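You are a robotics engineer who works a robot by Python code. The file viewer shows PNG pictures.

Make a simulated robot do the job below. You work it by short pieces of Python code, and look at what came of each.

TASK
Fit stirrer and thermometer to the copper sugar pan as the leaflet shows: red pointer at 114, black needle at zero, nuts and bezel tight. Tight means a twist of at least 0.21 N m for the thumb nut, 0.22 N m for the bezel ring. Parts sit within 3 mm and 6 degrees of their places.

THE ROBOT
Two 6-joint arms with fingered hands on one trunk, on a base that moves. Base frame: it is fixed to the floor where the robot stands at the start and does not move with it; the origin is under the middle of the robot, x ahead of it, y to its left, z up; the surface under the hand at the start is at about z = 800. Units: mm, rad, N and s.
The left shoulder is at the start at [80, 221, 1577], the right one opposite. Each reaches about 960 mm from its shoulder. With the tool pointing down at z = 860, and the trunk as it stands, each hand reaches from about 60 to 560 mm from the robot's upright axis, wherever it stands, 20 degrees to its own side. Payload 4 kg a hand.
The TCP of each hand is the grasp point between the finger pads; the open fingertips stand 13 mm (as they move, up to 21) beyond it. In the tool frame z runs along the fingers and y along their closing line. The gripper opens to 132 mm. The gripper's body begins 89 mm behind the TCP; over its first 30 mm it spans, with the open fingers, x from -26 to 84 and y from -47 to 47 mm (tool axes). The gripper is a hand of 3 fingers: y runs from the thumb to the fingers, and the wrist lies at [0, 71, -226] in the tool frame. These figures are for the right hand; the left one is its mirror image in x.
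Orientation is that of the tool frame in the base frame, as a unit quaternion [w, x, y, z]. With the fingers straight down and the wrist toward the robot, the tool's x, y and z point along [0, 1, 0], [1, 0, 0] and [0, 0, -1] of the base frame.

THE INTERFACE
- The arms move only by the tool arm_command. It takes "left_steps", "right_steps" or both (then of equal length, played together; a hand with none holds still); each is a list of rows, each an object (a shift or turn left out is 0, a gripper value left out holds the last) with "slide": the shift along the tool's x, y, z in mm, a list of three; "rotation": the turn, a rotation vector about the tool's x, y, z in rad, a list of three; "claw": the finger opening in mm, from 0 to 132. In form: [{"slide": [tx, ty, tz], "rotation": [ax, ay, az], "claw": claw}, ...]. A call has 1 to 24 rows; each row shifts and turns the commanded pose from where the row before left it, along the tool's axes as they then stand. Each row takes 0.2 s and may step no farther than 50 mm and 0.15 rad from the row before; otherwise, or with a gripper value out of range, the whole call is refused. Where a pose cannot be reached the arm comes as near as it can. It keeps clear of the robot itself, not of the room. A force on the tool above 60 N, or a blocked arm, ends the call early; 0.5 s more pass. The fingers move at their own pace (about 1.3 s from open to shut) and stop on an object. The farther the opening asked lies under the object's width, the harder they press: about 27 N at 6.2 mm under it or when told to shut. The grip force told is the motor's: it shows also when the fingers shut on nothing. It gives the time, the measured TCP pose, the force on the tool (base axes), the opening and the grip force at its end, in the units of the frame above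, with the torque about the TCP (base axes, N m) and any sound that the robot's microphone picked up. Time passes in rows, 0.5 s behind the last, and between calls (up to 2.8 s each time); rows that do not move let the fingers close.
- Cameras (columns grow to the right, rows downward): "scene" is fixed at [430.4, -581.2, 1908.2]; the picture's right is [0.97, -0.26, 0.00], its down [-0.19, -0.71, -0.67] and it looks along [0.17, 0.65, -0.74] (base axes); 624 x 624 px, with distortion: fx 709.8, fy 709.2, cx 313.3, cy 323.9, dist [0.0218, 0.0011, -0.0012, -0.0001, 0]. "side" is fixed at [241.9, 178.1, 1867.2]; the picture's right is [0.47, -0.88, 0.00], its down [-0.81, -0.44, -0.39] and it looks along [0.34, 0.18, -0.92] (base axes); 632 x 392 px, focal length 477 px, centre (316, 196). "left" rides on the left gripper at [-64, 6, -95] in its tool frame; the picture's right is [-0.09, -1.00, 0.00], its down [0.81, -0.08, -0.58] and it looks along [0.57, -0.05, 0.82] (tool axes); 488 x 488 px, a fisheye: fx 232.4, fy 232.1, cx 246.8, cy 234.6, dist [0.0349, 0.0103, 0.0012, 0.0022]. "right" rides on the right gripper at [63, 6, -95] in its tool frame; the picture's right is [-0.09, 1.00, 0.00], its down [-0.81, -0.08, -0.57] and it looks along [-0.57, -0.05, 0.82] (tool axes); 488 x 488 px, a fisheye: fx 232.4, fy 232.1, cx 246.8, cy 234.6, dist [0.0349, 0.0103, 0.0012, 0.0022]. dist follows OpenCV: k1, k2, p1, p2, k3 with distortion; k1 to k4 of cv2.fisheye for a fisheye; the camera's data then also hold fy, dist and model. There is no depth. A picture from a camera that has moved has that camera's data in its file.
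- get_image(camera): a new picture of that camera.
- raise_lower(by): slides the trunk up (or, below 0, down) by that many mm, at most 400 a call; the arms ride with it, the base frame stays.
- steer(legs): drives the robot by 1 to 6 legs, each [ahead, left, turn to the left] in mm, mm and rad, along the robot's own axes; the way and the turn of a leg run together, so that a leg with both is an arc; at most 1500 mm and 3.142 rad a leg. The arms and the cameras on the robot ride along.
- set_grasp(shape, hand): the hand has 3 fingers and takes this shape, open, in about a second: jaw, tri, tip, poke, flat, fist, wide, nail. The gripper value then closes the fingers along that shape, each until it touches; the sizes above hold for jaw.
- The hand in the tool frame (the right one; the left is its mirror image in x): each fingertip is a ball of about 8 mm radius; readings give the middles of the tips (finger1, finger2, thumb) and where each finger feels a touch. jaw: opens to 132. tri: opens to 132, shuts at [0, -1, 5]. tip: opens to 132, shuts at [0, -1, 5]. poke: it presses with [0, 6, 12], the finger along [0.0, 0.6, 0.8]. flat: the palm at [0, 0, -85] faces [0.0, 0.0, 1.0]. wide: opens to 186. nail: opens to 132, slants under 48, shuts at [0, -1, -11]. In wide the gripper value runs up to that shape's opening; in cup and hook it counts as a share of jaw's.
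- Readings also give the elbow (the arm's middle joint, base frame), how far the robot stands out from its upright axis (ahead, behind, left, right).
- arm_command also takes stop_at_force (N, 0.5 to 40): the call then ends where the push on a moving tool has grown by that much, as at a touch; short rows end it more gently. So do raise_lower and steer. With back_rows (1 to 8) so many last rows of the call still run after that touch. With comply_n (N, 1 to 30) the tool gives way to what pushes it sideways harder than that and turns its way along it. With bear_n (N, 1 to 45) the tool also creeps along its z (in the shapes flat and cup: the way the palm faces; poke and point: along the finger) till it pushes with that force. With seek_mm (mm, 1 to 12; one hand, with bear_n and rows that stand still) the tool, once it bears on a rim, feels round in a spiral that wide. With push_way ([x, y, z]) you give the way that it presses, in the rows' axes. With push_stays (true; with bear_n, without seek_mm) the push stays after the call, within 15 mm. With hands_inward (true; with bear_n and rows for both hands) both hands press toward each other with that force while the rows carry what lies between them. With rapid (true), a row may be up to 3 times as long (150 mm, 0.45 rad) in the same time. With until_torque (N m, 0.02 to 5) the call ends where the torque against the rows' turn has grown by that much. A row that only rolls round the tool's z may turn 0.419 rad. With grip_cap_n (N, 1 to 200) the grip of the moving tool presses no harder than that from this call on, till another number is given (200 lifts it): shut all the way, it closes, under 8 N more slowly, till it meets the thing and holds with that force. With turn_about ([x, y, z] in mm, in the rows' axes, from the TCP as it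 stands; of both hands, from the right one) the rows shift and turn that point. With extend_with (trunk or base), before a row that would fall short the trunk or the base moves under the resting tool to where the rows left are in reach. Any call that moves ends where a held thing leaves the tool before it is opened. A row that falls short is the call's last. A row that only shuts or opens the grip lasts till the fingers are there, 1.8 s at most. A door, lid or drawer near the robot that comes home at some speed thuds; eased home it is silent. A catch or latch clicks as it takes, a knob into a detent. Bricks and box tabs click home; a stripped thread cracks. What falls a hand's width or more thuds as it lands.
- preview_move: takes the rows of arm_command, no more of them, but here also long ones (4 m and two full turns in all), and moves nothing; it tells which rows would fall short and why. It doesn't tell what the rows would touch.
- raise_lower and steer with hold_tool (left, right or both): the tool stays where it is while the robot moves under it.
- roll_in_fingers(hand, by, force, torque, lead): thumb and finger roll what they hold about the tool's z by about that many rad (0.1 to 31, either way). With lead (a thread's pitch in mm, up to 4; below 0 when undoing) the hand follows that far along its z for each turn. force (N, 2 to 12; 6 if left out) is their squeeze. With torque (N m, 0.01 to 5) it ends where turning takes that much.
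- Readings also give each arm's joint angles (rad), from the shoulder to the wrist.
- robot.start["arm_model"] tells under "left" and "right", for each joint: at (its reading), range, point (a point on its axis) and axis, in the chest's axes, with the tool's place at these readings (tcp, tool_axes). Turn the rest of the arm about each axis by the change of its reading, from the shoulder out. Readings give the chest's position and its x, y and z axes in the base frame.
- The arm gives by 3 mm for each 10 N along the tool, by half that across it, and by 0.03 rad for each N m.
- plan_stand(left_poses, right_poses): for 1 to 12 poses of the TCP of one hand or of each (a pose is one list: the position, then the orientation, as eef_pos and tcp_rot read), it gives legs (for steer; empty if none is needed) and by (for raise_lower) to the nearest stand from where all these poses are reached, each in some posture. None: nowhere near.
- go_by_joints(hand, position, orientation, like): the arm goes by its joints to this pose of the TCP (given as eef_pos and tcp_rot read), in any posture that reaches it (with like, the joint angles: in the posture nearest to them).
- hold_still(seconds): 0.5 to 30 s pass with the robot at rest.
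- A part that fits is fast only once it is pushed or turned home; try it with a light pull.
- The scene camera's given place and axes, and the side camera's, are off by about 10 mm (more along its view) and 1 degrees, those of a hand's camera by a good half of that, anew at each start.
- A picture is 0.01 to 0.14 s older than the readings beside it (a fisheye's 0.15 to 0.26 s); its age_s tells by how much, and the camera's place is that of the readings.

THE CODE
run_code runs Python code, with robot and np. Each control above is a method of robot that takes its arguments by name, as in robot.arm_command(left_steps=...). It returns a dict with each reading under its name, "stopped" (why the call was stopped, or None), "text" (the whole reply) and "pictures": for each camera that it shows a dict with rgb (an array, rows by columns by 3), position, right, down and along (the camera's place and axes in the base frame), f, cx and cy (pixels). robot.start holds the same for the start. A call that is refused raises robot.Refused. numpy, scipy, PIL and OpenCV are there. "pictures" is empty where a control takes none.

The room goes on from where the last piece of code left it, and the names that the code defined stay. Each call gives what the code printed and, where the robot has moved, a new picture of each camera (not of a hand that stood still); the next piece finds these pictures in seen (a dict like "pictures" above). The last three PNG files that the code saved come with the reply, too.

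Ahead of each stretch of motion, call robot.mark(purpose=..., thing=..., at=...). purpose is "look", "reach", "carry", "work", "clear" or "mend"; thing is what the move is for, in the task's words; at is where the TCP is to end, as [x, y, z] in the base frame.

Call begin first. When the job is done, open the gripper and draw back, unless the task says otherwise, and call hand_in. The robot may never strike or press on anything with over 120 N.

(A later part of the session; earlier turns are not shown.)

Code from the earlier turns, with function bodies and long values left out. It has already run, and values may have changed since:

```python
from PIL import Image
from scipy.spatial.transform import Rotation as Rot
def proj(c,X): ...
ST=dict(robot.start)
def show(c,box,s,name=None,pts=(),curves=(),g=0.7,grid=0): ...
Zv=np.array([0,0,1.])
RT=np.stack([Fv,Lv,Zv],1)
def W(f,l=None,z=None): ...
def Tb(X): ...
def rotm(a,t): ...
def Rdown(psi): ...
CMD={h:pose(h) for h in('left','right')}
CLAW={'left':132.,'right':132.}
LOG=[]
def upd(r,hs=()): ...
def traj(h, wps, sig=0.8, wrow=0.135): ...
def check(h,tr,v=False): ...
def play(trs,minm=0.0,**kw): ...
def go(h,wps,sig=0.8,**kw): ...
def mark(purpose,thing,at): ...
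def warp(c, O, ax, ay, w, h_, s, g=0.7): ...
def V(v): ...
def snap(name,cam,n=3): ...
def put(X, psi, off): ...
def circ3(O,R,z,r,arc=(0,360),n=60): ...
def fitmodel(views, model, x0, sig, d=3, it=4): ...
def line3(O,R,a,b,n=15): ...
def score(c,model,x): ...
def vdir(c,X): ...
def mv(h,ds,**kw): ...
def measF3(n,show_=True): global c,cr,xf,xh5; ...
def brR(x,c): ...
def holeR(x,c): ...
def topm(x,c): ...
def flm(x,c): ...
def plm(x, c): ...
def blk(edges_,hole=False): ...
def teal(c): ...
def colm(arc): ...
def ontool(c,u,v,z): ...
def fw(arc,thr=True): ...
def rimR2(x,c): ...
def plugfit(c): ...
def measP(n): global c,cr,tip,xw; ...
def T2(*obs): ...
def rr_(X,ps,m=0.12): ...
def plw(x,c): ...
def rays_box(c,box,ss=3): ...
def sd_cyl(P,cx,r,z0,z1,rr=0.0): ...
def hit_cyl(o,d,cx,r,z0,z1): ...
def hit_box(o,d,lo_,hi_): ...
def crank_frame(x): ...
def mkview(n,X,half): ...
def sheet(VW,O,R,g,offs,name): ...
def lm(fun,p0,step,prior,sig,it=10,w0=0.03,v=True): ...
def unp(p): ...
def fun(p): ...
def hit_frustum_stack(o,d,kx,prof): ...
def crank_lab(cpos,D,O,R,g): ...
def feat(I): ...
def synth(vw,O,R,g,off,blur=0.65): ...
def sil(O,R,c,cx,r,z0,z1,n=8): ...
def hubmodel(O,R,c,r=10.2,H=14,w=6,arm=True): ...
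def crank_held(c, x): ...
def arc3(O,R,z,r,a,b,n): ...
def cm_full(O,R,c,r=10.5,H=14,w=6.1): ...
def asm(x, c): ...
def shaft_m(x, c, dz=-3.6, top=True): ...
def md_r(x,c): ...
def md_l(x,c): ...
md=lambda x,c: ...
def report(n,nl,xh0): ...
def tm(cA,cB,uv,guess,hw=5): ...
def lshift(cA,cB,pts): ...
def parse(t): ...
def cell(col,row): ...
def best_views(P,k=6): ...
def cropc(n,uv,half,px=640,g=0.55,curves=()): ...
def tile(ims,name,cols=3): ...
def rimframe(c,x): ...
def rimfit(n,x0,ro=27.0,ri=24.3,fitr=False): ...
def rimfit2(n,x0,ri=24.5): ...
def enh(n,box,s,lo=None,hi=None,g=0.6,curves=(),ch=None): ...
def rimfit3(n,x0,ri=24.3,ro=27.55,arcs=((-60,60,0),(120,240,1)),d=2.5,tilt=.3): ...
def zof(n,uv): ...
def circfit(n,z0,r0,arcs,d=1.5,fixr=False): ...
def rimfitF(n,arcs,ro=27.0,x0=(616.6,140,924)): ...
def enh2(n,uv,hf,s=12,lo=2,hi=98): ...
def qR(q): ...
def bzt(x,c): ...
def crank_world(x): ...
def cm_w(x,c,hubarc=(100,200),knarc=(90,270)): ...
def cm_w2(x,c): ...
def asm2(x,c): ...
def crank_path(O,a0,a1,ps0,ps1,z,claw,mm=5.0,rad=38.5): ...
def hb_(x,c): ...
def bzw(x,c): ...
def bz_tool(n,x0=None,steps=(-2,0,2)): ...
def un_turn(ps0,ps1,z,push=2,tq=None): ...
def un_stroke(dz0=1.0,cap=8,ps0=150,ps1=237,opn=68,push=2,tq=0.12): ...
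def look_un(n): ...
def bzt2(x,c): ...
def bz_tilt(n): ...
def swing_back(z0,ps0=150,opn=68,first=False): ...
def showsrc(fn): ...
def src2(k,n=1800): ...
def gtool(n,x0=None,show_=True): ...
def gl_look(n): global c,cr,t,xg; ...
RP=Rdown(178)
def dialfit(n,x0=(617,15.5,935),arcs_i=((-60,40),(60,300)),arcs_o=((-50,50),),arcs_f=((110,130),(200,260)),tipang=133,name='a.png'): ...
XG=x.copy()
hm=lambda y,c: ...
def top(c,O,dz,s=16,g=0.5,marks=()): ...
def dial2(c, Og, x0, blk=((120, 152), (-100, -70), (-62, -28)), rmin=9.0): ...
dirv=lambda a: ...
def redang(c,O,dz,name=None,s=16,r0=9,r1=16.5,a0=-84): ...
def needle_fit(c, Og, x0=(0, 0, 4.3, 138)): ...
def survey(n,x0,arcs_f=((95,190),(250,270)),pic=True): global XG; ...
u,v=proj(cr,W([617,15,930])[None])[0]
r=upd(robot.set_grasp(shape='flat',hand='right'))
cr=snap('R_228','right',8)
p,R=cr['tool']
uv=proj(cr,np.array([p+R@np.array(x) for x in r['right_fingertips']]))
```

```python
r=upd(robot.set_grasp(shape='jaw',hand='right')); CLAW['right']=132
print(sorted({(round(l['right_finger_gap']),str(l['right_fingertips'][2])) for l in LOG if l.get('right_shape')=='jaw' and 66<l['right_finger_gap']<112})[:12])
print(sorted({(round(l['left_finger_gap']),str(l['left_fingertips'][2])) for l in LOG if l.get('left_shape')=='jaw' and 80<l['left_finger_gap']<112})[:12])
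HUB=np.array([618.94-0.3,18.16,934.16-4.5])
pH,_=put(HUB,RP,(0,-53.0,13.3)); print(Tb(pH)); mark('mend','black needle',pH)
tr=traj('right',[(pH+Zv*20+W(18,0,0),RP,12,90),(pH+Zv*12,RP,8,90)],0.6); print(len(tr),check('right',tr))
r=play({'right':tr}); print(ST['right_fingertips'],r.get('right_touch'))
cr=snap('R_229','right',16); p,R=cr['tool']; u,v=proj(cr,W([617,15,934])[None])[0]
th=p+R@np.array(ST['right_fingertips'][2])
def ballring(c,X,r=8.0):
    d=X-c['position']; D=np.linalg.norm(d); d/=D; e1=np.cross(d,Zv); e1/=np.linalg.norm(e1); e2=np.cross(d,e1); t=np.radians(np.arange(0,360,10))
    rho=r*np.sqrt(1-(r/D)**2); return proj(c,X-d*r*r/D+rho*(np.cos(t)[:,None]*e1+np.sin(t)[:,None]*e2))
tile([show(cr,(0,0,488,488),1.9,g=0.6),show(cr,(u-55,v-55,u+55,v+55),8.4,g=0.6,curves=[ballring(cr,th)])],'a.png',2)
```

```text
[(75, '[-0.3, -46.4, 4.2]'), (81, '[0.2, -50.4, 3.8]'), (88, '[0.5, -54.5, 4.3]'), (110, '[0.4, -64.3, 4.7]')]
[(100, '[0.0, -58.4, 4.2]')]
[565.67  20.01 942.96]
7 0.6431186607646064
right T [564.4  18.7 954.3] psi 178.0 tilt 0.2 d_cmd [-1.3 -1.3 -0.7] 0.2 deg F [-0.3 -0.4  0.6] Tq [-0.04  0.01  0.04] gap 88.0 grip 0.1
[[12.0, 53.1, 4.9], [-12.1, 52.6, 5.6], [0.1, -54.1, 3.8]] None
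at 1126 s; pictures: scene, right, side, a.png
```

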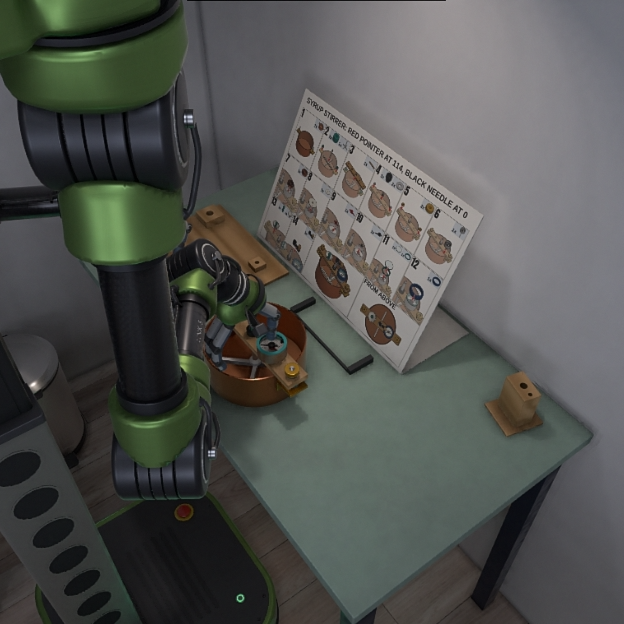

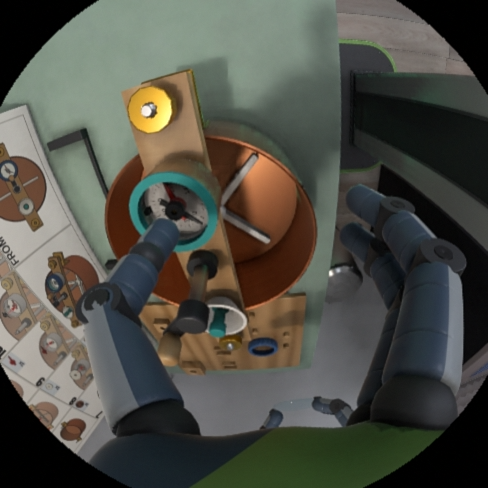

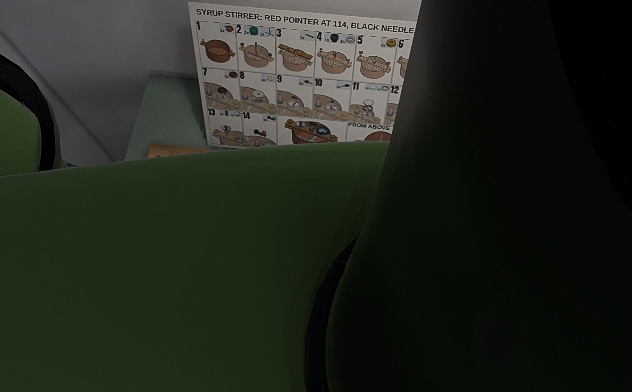

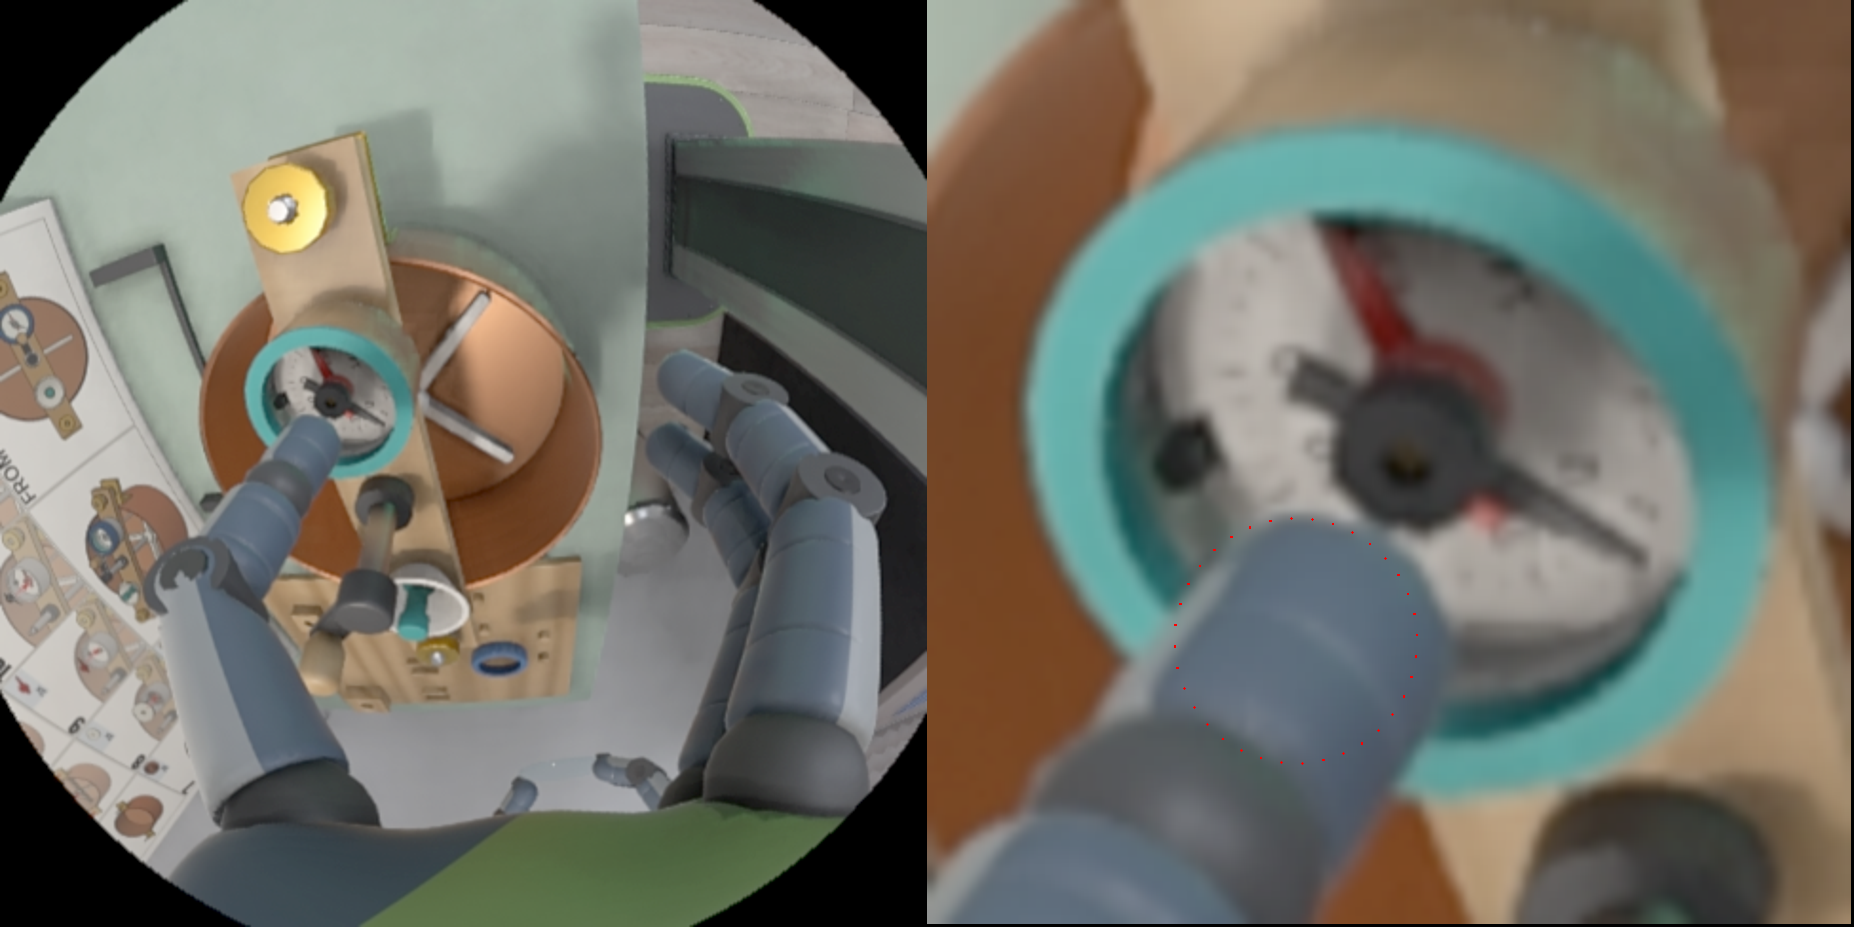

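```python
def look_press(n,x0,new=True,arcs_f=((85,125),(215,270))):
    global XG
    if new: snap(n,'right',24)
    c=V(n); p,R=c['tool']; XG,cv,a0=dialfit(n,x0,arcs_f=arcs_f); Og=W(XG)
    xd_,cost,mask=dial2(c,Og,[-.3,.3,17.3,3.5]); xn,sd,cvn=needle_fit(c,Og)
    hub=Og+W(xn[0],xn[1],-xn[2]); print('dial',xd_.round(2),'needle',xn.round(2),sd.round(2),'error %.1f'%(xn[3]-133-xd_[3]),'hub in tool',((hub-p)@R).round(2),'thumb',ST['right_fingertips'][2])
    th=p+R@np.array(ST['right_fingertips'][2]); u,v=proj(c,Og[None])[0]
    plumb=proj(c,hub+np.arange(0,24,1.)[:,None]*Zv)
    show(c,(u-48,v-42,u+48,v+50),14,'a.png',g=0.5,curves=[a_[::2] for a_ in cv[0]]+cvn[0]+[ballring(c,th),plumb]); return hub,xn,xd_,a0
hub,xn,xd_,a0=look_press('R_229',XG); print(a0)
```

```text
R_229 gasket top [618.3   17.8  933.85] [0.11 0.12 0.29] tool [  0.37 -52.68  21.11]
dial [ 0.82  1.28 19.13  4.2 ] needle [ -0.07   0.1    5.37 138.76] [0.2  0.23 0.42 0.45] error 1.6 hub in tool [  0.27 -52.61  26.47] thumb [0.1, -54.1, 3.8]
229.24620293827567
at 1126 s; pictures: a.png
```

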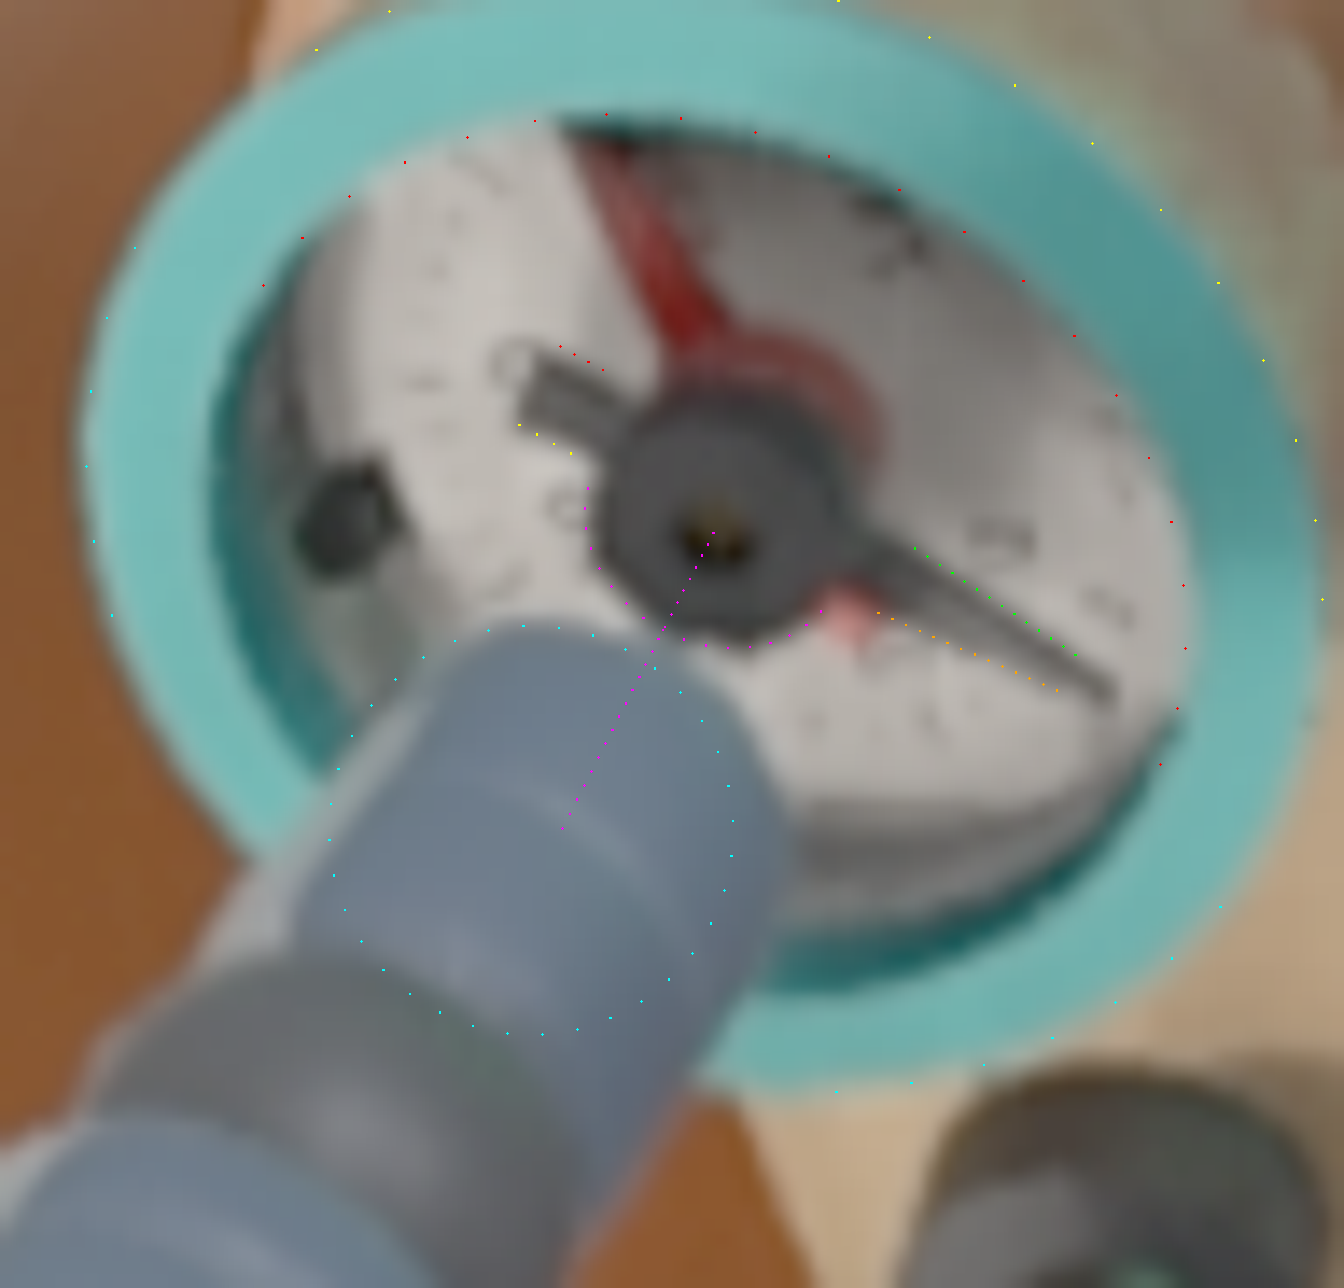

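```python
r=mv('right',[(0,0,-3.5)]*3+[(0,0,-1.0)]*7,stop_at_force=2.0); print(r['text'].split('\n')[0],ST['right_fingertips'],r.get('right_touch'),r.get('heard'))
cr=snap('R_230','right',16); u,v=proj(cr,W(XG)[None])[0]
show(cr,(u-50,v-44,u+50,v+52),13,'a.png',g=0.5)
```

```text
STOPPED: stopped in row 10 (right hand): the force on the tool changed by as much as was asked; the commanded pose now lies on the row's line, as far along as the tool got
right T [564.9  19.1 941.1] psi 178.0 tilt 0.2 d_cmd [0. 0. 0.] 0.0 deg F [-0.7 -0.1  1.2] Tq [ 0.01 -0.03 -0.01] gap 88.8 grip 0.1
clock: 1128.2 [[12.0, 53.1, 4.9], [-12.1, 52.6, 5.6], [0.1, -54.1, 3.8]] [None, None, [-0.1, -56.2, 11.8]] None
at 1128 s; pictures: scene, right, side, a.png
```

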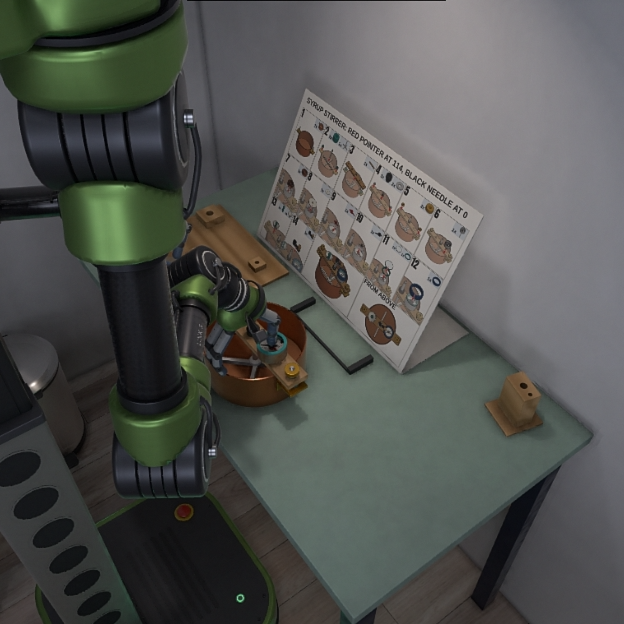

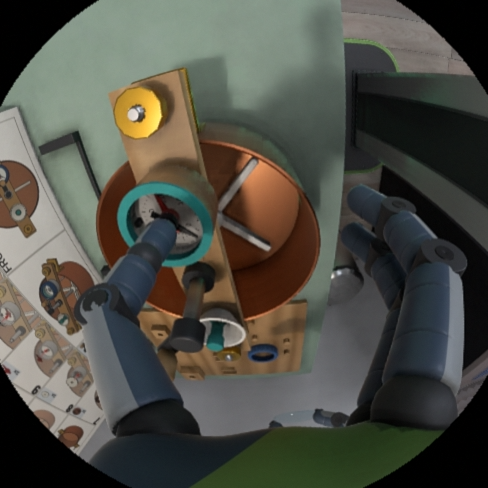

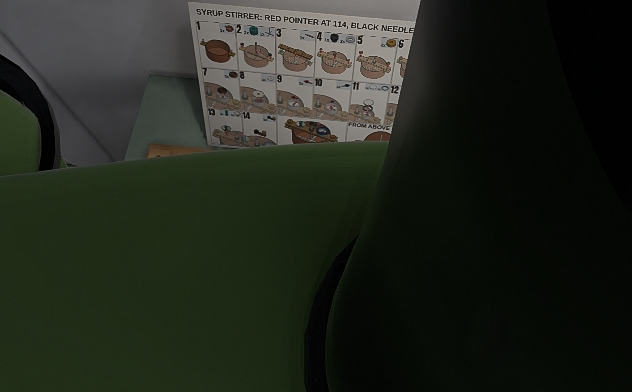

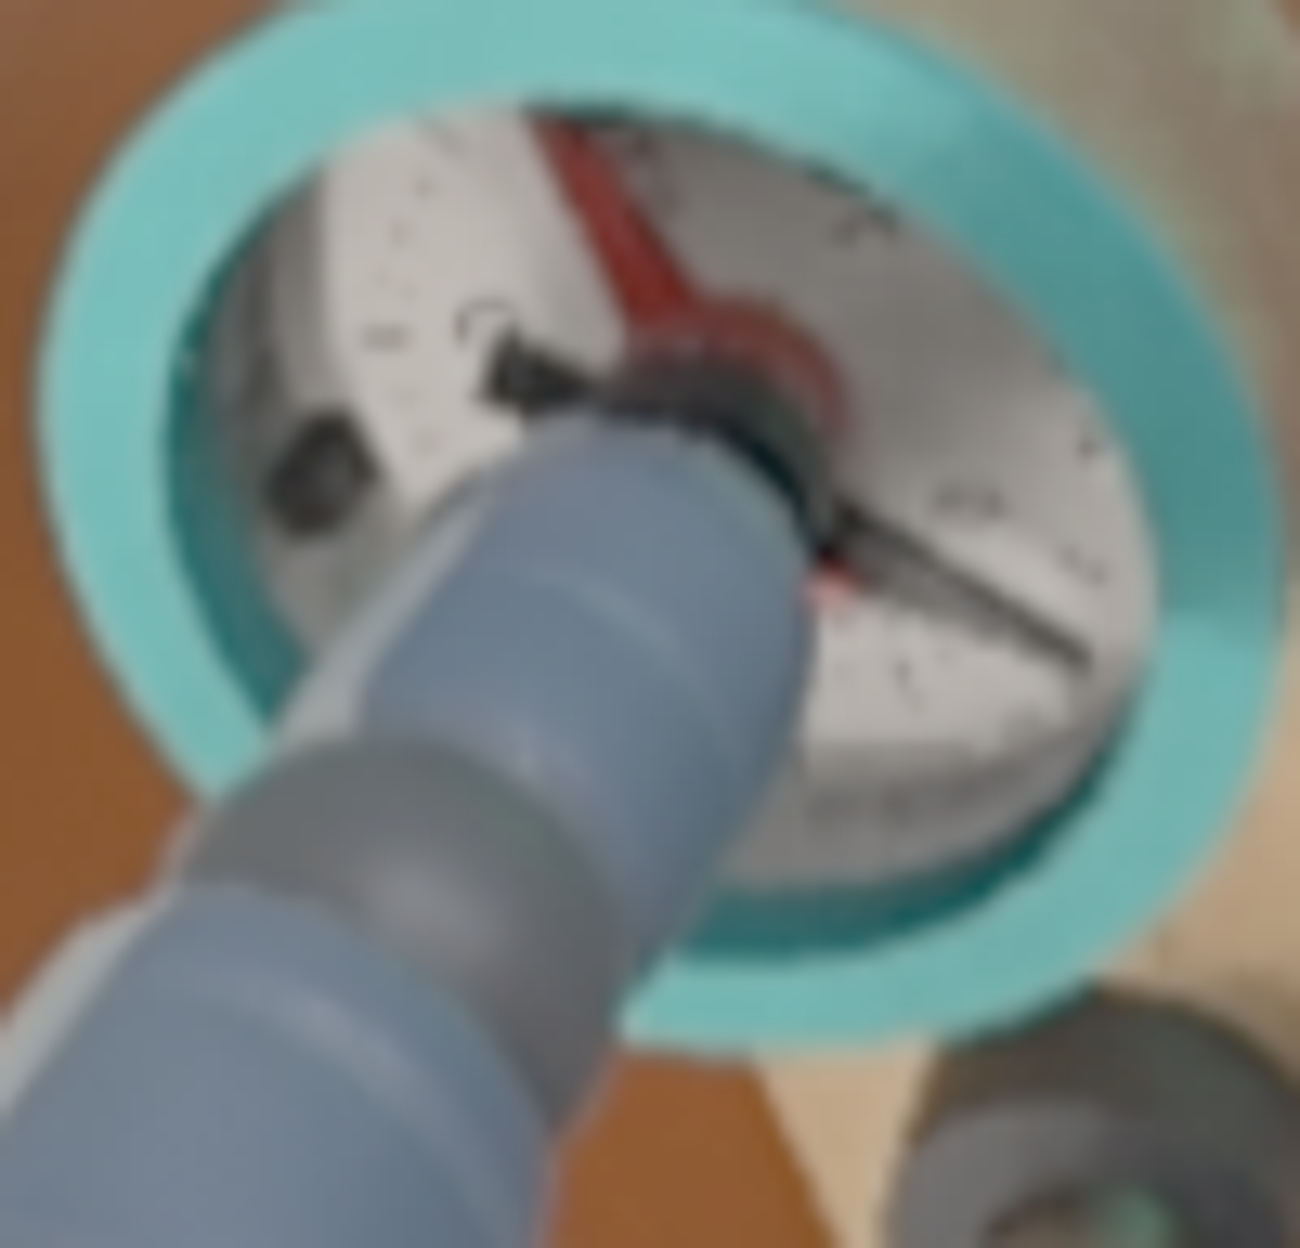

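```python
T_=[]
for i in range(4):
    r=upd(robot.hold_still(seconds=0.5)); T_.append(r['right_touch'][2]); print(r['right_touch'][2],r['right_mean force'],r['right_fingertips'][2])
print(np.mean(T_,0))
snap('R_230','right',24); c=V('R_230'); p,R=c['tool']
XG,cv,a0=dialfit('R_230',XG,arcs_f=((85,120),(215,270)))
def blade_fit(c,Og,x0=(5.0,138.7,0)):
    # depth of hub top, heading, pitch of the blade (tip down +)
    a0=vdir(c,Og)+180
    def m(x,c):
        O=Og+W(-0.15,0.1,-x[0]-4.3); B=RT@rotm(Zv,np.radians(x[1]))@Rot.from_rotvec([0,np.radians(x[2]),0]).as_matrix(); e=(a0-x[1])%360; s=1 if 0<e<180 else -1
        return [line3(O,B,(9,s*1.45,0.2),(18,s*0.55,0.2),14),line3(O,B,(10,-s*1.3,1.0),(18,-s*0.55,1.0),12),line3(O,B,(-10.2,s*1.7,0.2),(-8,s*1.7,0.2),6),line3(O,B,(-10.2,-s*1.7,1.0),(-8.5,-s*1.7,1.0),5)]
    return fitmodel([c],m,x0,[2,4,.01],d=2,it=6)
for n,xg_ in (('R_229',[618.3,17.8,933.85]),('R_230',XG)):
    xb_,sd,cvn=blade_fit(V(n),W(xg_)); print(n,xb_.round(2),sd.round(2))
u,v=proj(c,W(XG)[None])[0]; tp=p+R@np.mean(T_,0)
show(c,(u-50,v-44,u+50,v+52),13,'a.png',g=0.5,curves=cvn[0]+[a_[::2] for a_ in cv[0]]+[proj(c,circ3(W(XG),RT,-5,6.05,n=36)[0]),proj(c,circ3(tp,RT,0,0.4,n=12)[0])])
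```

```text
[0.3, -55.7, 11.5] [0.03, -0.36, 0.56] [0.1, -54.1, 3.8]
[0.2, -54.6, 12.8] [-0.3, -0.07, 1.12] [0.3, -54.0, 4.5]
[-0.3, -55.5, 11.1] [-0.05, 0.04, 0.79] [0.1, -54.9, 4.7]
[0.4, -56.1, 12.1] [0.18, 0.27, 0.66] [0.1, -54.9, 4.7]
[  0.15 -55.48  11.88]
R_230 gasket top [617.9   16.42 935.8 ] [0.1  0.11 0.23] tool [  0.78 -53.07   5.47]
R_229 [  5.11 139.46  -0.  ] [0.13 0.38 0.01]
R_230 [  5.08 141.73   0.  ] [0.11 0.37 0.01]
at 1130 s; pictures: scene, side, a.png
```

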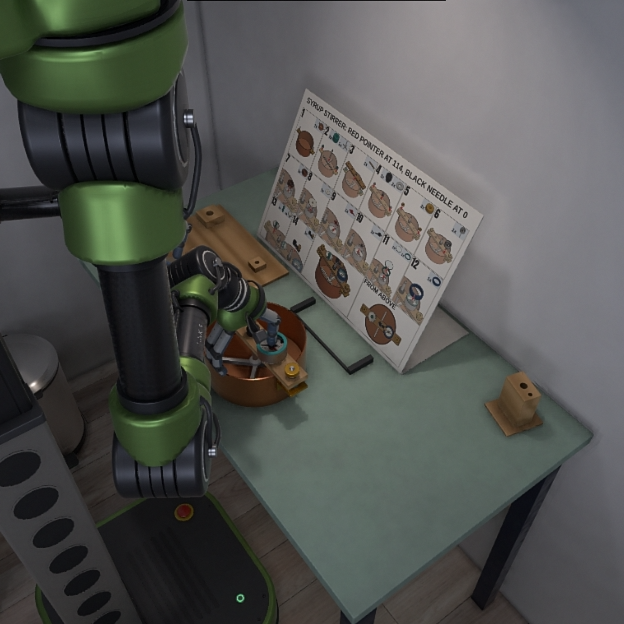

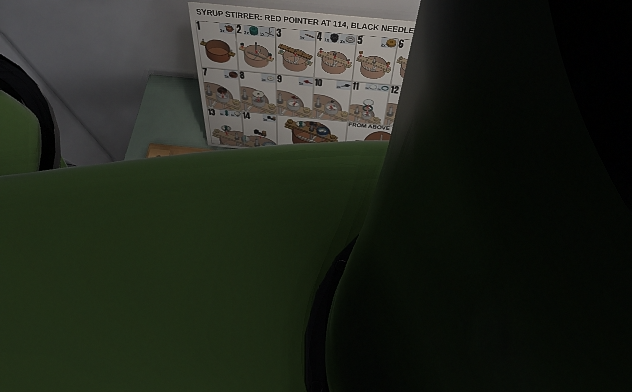

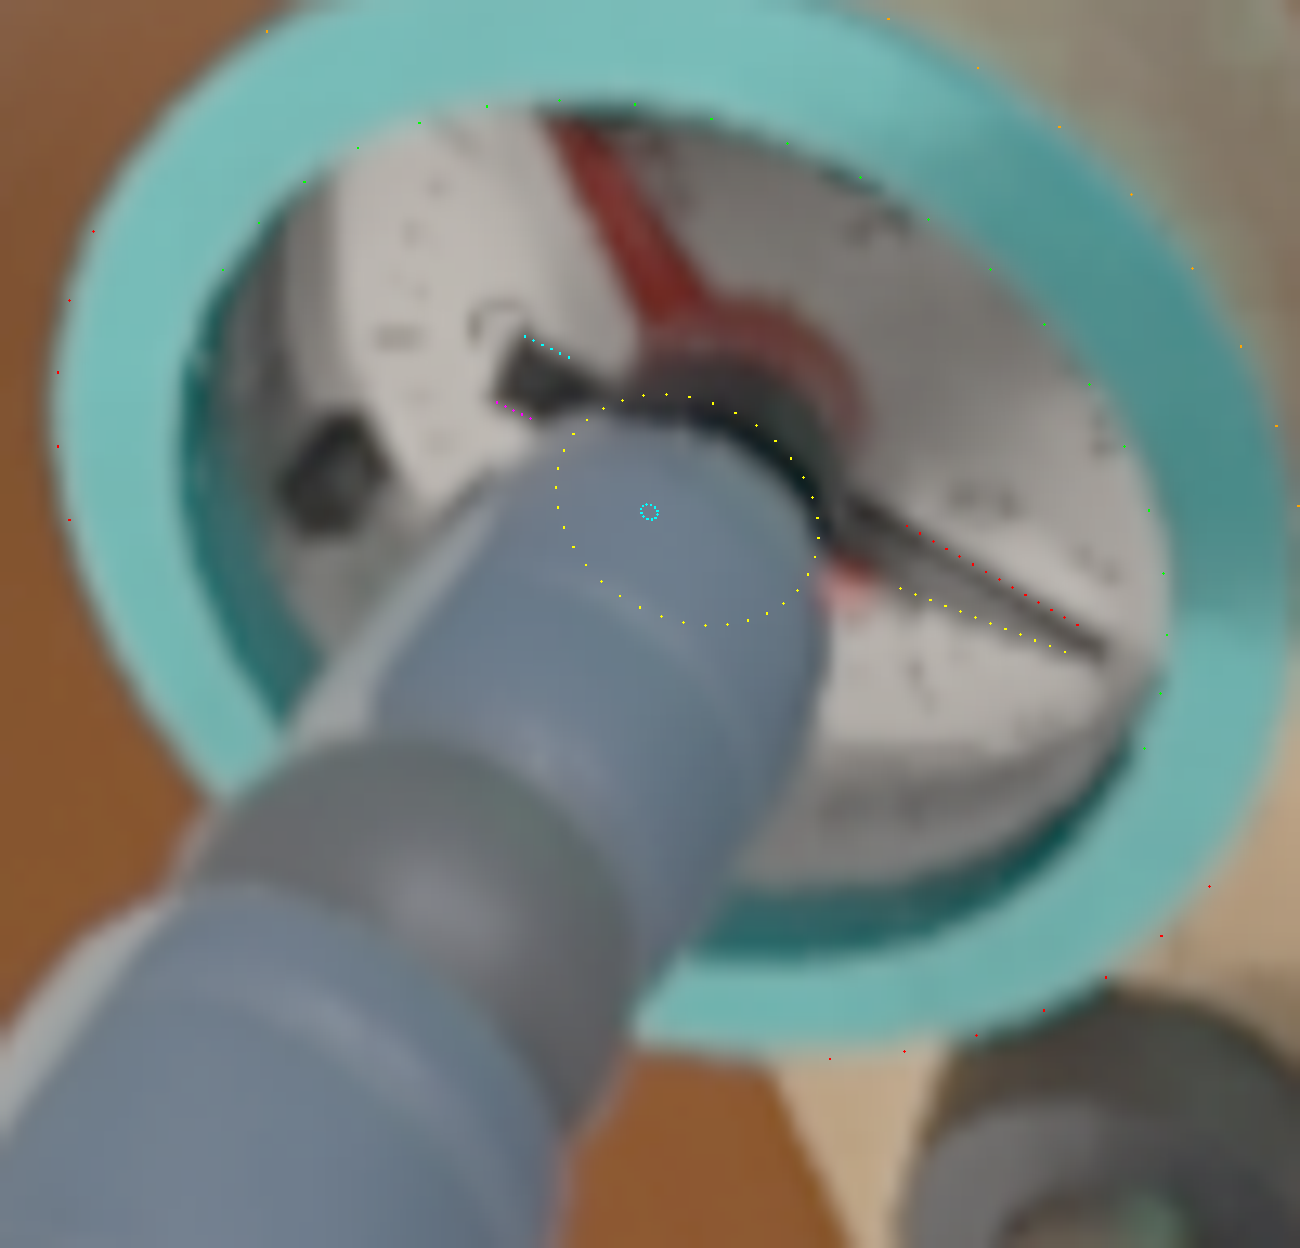

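```python
def nlook(n,new=True):
    global XG
    if new: snap(n,'right',24)
    c=V(n); p,R=c['tool']; XG,cv,a0=dialfit(n,XG,arcs_f=((85,120),(215,270))); Og=W(XG)
    xb_,sd,cvn=blade_fit(c,Og,(ND[0],ND[1],0)); ND[:]=xb_[:2]
    # bridge edge as the angle reference in the same picture is not needed: the case's key shows the turn
    print('   needle depth %.2f heading %.1f'%tuple(xb_[:2]),'touch',ST.get('right_touch'),'thumb',ST['right_fingertips'][2])
    u,v=proj(c,Og[None])[0]
    i1=show(c,(u-42,v-36,u+42,v+36),11,g=0.5,curves=cvn[0]+[proj(c,circ3(Og,RT,-5,6.05,n=36)[0])])
    i2=top(c,Og,xb_[0]+3.7,g=0.5,marks=(137.1,137.1-180)); tile([i1,i2],'a.png',2); return xb_
ND=[5.1,141.]
nlook('R_230',False)
p,R=CMD['right']
r=go('right',[(p+R@np.array([0.5,1.3,0]),R,0.5,90)],sig=0.3); print(r.get('right_touch'))
nlook('R_231')
```

```text
R_230 gasket top [617.92  16.39 935.85] [0.11 0.11 0.24] tool [  0.81 -53.09   5.43]
   needle depth 5.11 heading 141.7 touch [None, None, [0.4, -56.1, 12.1]] thumb [0.1, -54.9, 4.7]
right T [564.3  19.5 941. ] psi 178.0 tilt 0.2 d_cmd [ 0.7  0.9 -0.1] 0.0 deg F [ 0.8 -0.3  0.5] Tq [ 0.05 -0.07  0.03] gap 90.7 grip 0.1
[None, None, [0.7, -57.1, 13.7]]
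R_231 gasket top [617.6   15.73 935.67] [0.11 0.11 0.23] tool [  0.98 -54.09   5.6 ]
   needle depth 5.22 heading 145.1 touch [None, None, [0.7, -57.1, 13.7]] thumb [0.1, -54.8, 4.8]
at 1131 s; pictures: scene, side, a.png
```

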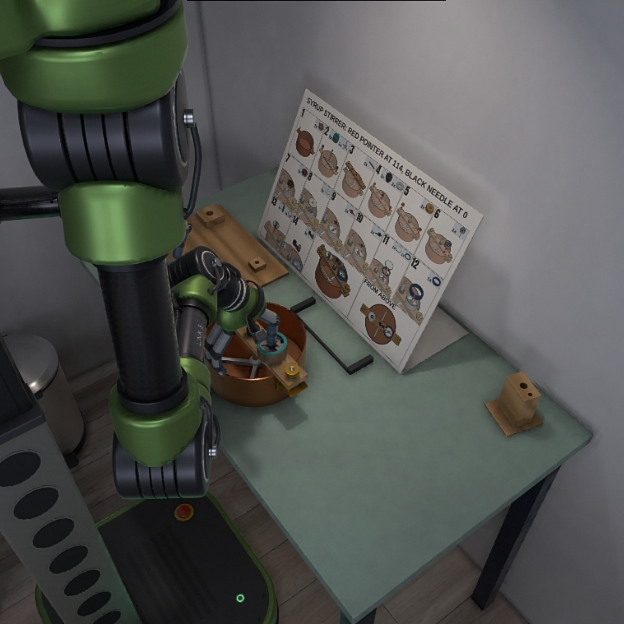

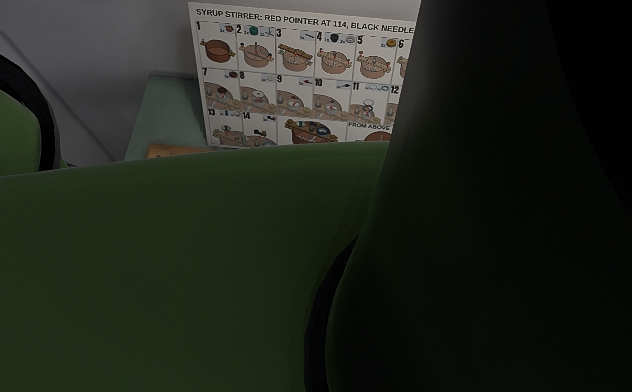

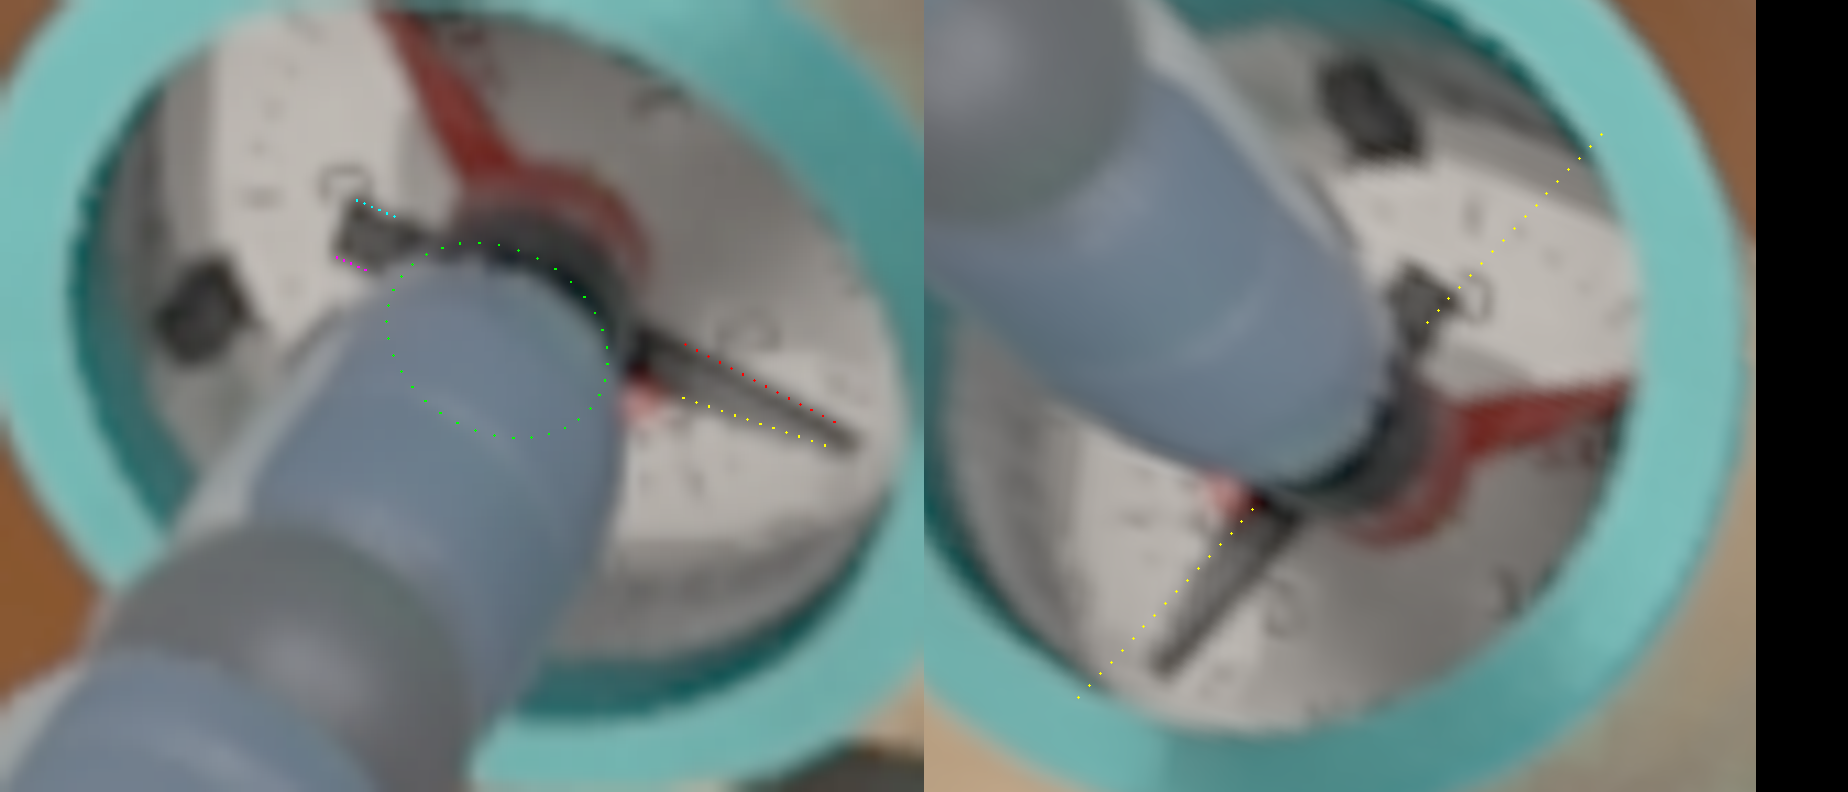

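```python
for l in LOG:
    for h in ('left','right'):
        t_=l.get(h+'_touch')
        if t_:
            for i,x in enumerate(t_):
                if x is not None:
                    d=np.array(x)-np.array(l[h+'_fingertips'][i])
                    if d[2]>6.0 and (l[h+'_shape']!='nail' or l[h+'_grip_force']<1): print(l['clock'],h,l[h+'_shape'],round(l[h+'_finger_gap']),'finger',i,d.round(1),'|d| %.1f'%np.linalg.norm(d),'Fz',l[h+'_wrist_force'][2])
c=V('R_229'); p,R=c['tool']
Image.fromarray(warp(c,p+R@np.array([0,-60,-15.]),R[:,1],-R[:,2],70,80,14,0.6)).save('a.png')
```

```text
29.2 left tip 41 finger 0 [ 2.9 -0.8  8. ] |d| 8.5 Fz 8.2
29.2 left tip 41 finger 2 [ 0.6 -2.1 11. ] |d| 11.2 Fz 8.2
30.6 left tip 24 finger 1 [-3.6  0.   9.6] |d| 10.3 Fz 5.2
30.6 left tip 24 finger 2 [ 0.2 -0.7 10.6] |d| 10.6 Fz 5.2
109.7 left tip 39 finger 1 [ 0.4 -0.6  8.4] |d| 8.4 Fz 1.0
121.3 left nail 34 finger 2 [-1.3  1.  12.2] |d| 12.3 Fz 1.8
372.3 left tip 42 finger 2 [-4.7 -0.9 10.4] |d| 11.4 Fz 14.4
583.5 left nail 36 finger 2 [ 0.6 -1.1  8.3] |d| 8.4 Fz 1.9
640.8 left nail 13 finger 1 [-1.8  0.8  8. ] |d| 8.2 Fz 1.3
658.5 left nail 9 finger 0 [-0.6 -0.7  8.2] |d| 8.3 Fz 1.8
659.4 left nail 9 finger 0 [-0.3  0.1  8.3] |d| 8.3 Fz 2.3
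684.9 left nail 7 finger 1 [ 3.5 -1.7  7.4] |d| 8.4 Fz 2.7
707.1 left nail 47 finger 1 [-3.3 -3.8  7.4] |d| 8.9 Fz 0.1
717.8 left nail 48 finger 0 [-2.1 -3.4  9.1] |d| 9.9 Fz 3.7
717.8 left nail 48 finger 1 [-2.  -4.9  8.8] |d| 10.3 Fz 3.7
1128.2 right jaw 89 finger 2 [-0.2 -2.1  8. ] |d| 8.3 Fz 1.2
1128.7 right jaw 89 finger 2 [ 0.2 -1.6  7.7] |d| 7.9 Fz 0.2
1129.2 right jaw 91 finger 2 [-0.1 -0.6  8.3] |d| 8.3 Fz 1.1
1129.7 right jaw 89 finger 2 [-0.4 -0.6  6.4] |d| 6.4 Fz 0.6
1130.2 right jaw 88 finger 2 [ 0.3 -1.2  7.4] |d| 7.5 Fz 0.6
1131.4 right jaw 91 finger 2 [ 0.6 -2.3  8.9] |d| 9.2 Fz 0.5
at 1131 s; pictures: a.png
```

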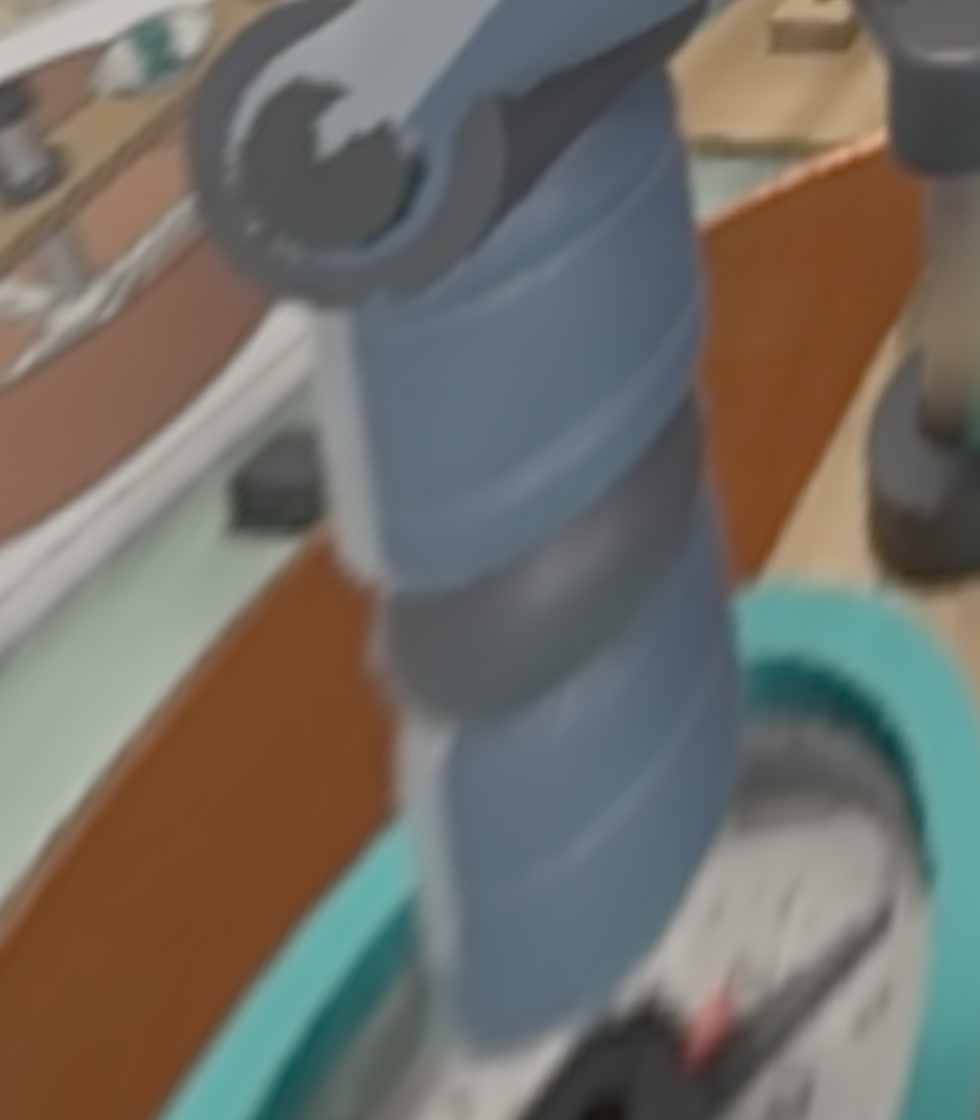

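```python
p,R=CMD['right']
r=go('right',[(p+Zv*5,R,2.5,90),(p+Zv*22,R,8,90)],sig=0.4)
r=upd(robot.set_grasp(shape='tip',hand='right')); CLAW['right']=132
RP2=Rdown(184); NE=np.array([0,-33.7,14.8])
HUB=np.array([618.2,17.8,929.3])
pH,_=put(HUB,RP2,NE); mark('mend','black needle',pH)
tr=traj('right',[(pH+Zv*19-W(6,0,0),RP2,4,46),(pH+Zv*10,RP2,4,46)],0.5); print(len(tr),check('right',tr),[round(t[2]) for t in tr])
r=play({'right':tr+[tr[-1]]}); print(ST['right_fingertips'],r.get('right_touch'))
XG=np.array([618.3,17.8,934.]); snap('R_232','right',24)
ND=[5.1,143.]
def nlook2(n,new=True,arcs_f=((85,115),(215,270))):
    global XG
    if new: snap(n,'right',24)
    c=V(n); p,R=c['tool']; XG,cv,a0=dialfit(n,XG,arcs_f=arcs_f); Og=W(XG)
    best=None
    for da in (-8,-4,0,4,8):
        z=blade_fit(c,Og,(ND[0],ND[1]+da,0))
        sc=score(c,lambda x,c:blade_m(x,c,Og),z[0])
        if best is None or sc>best[0]: best=(sc,)+z
    sc,xb_,sd,cvn=best; ND[:]=xb_[:2]
    print('   needle depth %.2f heading %.1f'%tuple(xb_[:2]),'touch',ST.get('right_touch'),'thumb',ST['right_fingertips'][2])
    u,v=proj(c,Og[None])[0]
    i1=show(c,(u-44,v-36,u+44,v+44),11,g=0.5,curves=cvn[0]+[a_[::2] for a_ in cv[0]]+[ballring(c,p+R@np.array(ST['right_fingertips'][2]))[::2]])
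    i2=top(c,Og,xb_[0]+3.7,g=0.5,marks=(137.1,137.1-180)); tile([i1,i2],'a.png',2); return xb_
def blade_m(x,c,Og):
    a0=vdir(c,Og)+180
    O=Og+W(-0.15,0.1,-x[0]-4.3); B=RT@rotm(Zv,np.radians(x[1])); e=(a0-x[1])%360; s=1 if 0<e<180 else -1
    return [line3(O,B,(9,s*1.45,0.2),(18,s*0.55,0.2),14),line3(O,B,(10,-s*1.3,1.0),(18,-s*0.55,1.0),12),line3(O,B,(-10.2,s*1.7,0.2),(-8,s*1.7,0.2),6),line3(O,B,(-10.2,-s*1.7,1.0),(-8.5,-s*1.7,1.0),5)]
nlook2('R_232',False)
```

```text
right T [562.8  19.3 961.8] psi 178.0 tilt 0.3 d_cmd [-0.8  0.6 -1.3] 0.1 deg F [-0.2  0.7 -0.7] Tq [-0.01  0.01  0.01] gap 90.2 grip 0.1
8 0.614824665548523 [127, 104, 82, 59, 46, 46, 46, 46]
right T [584.1  16.6 953.1] psi -176.2 tilt 0.1 d_cmd [-0.5  1.2 -1. ] 0.2 deg F [ 0.1 -1.1 -0.1] Tq [-0.02 -0.01  0.  ] gap 46.1 grip 0.1
[[11.9, 29.9, 4.5], [-12.5, 30.4, 5.2], [0.0, -31.6, 3.9]] None
R_232 gasket top [618.61  15.97 935.99] [0.07 0.11 0.26] tool [  1.86 -33.98  18.11]
   needle depth 5.20 heading 154.1 touch [None, None, [0.7, -57.1, 13.7]] thumb [0.0, -31.6, 3.9]
at 1136 s; pictures: scene, right, side, a.png
```

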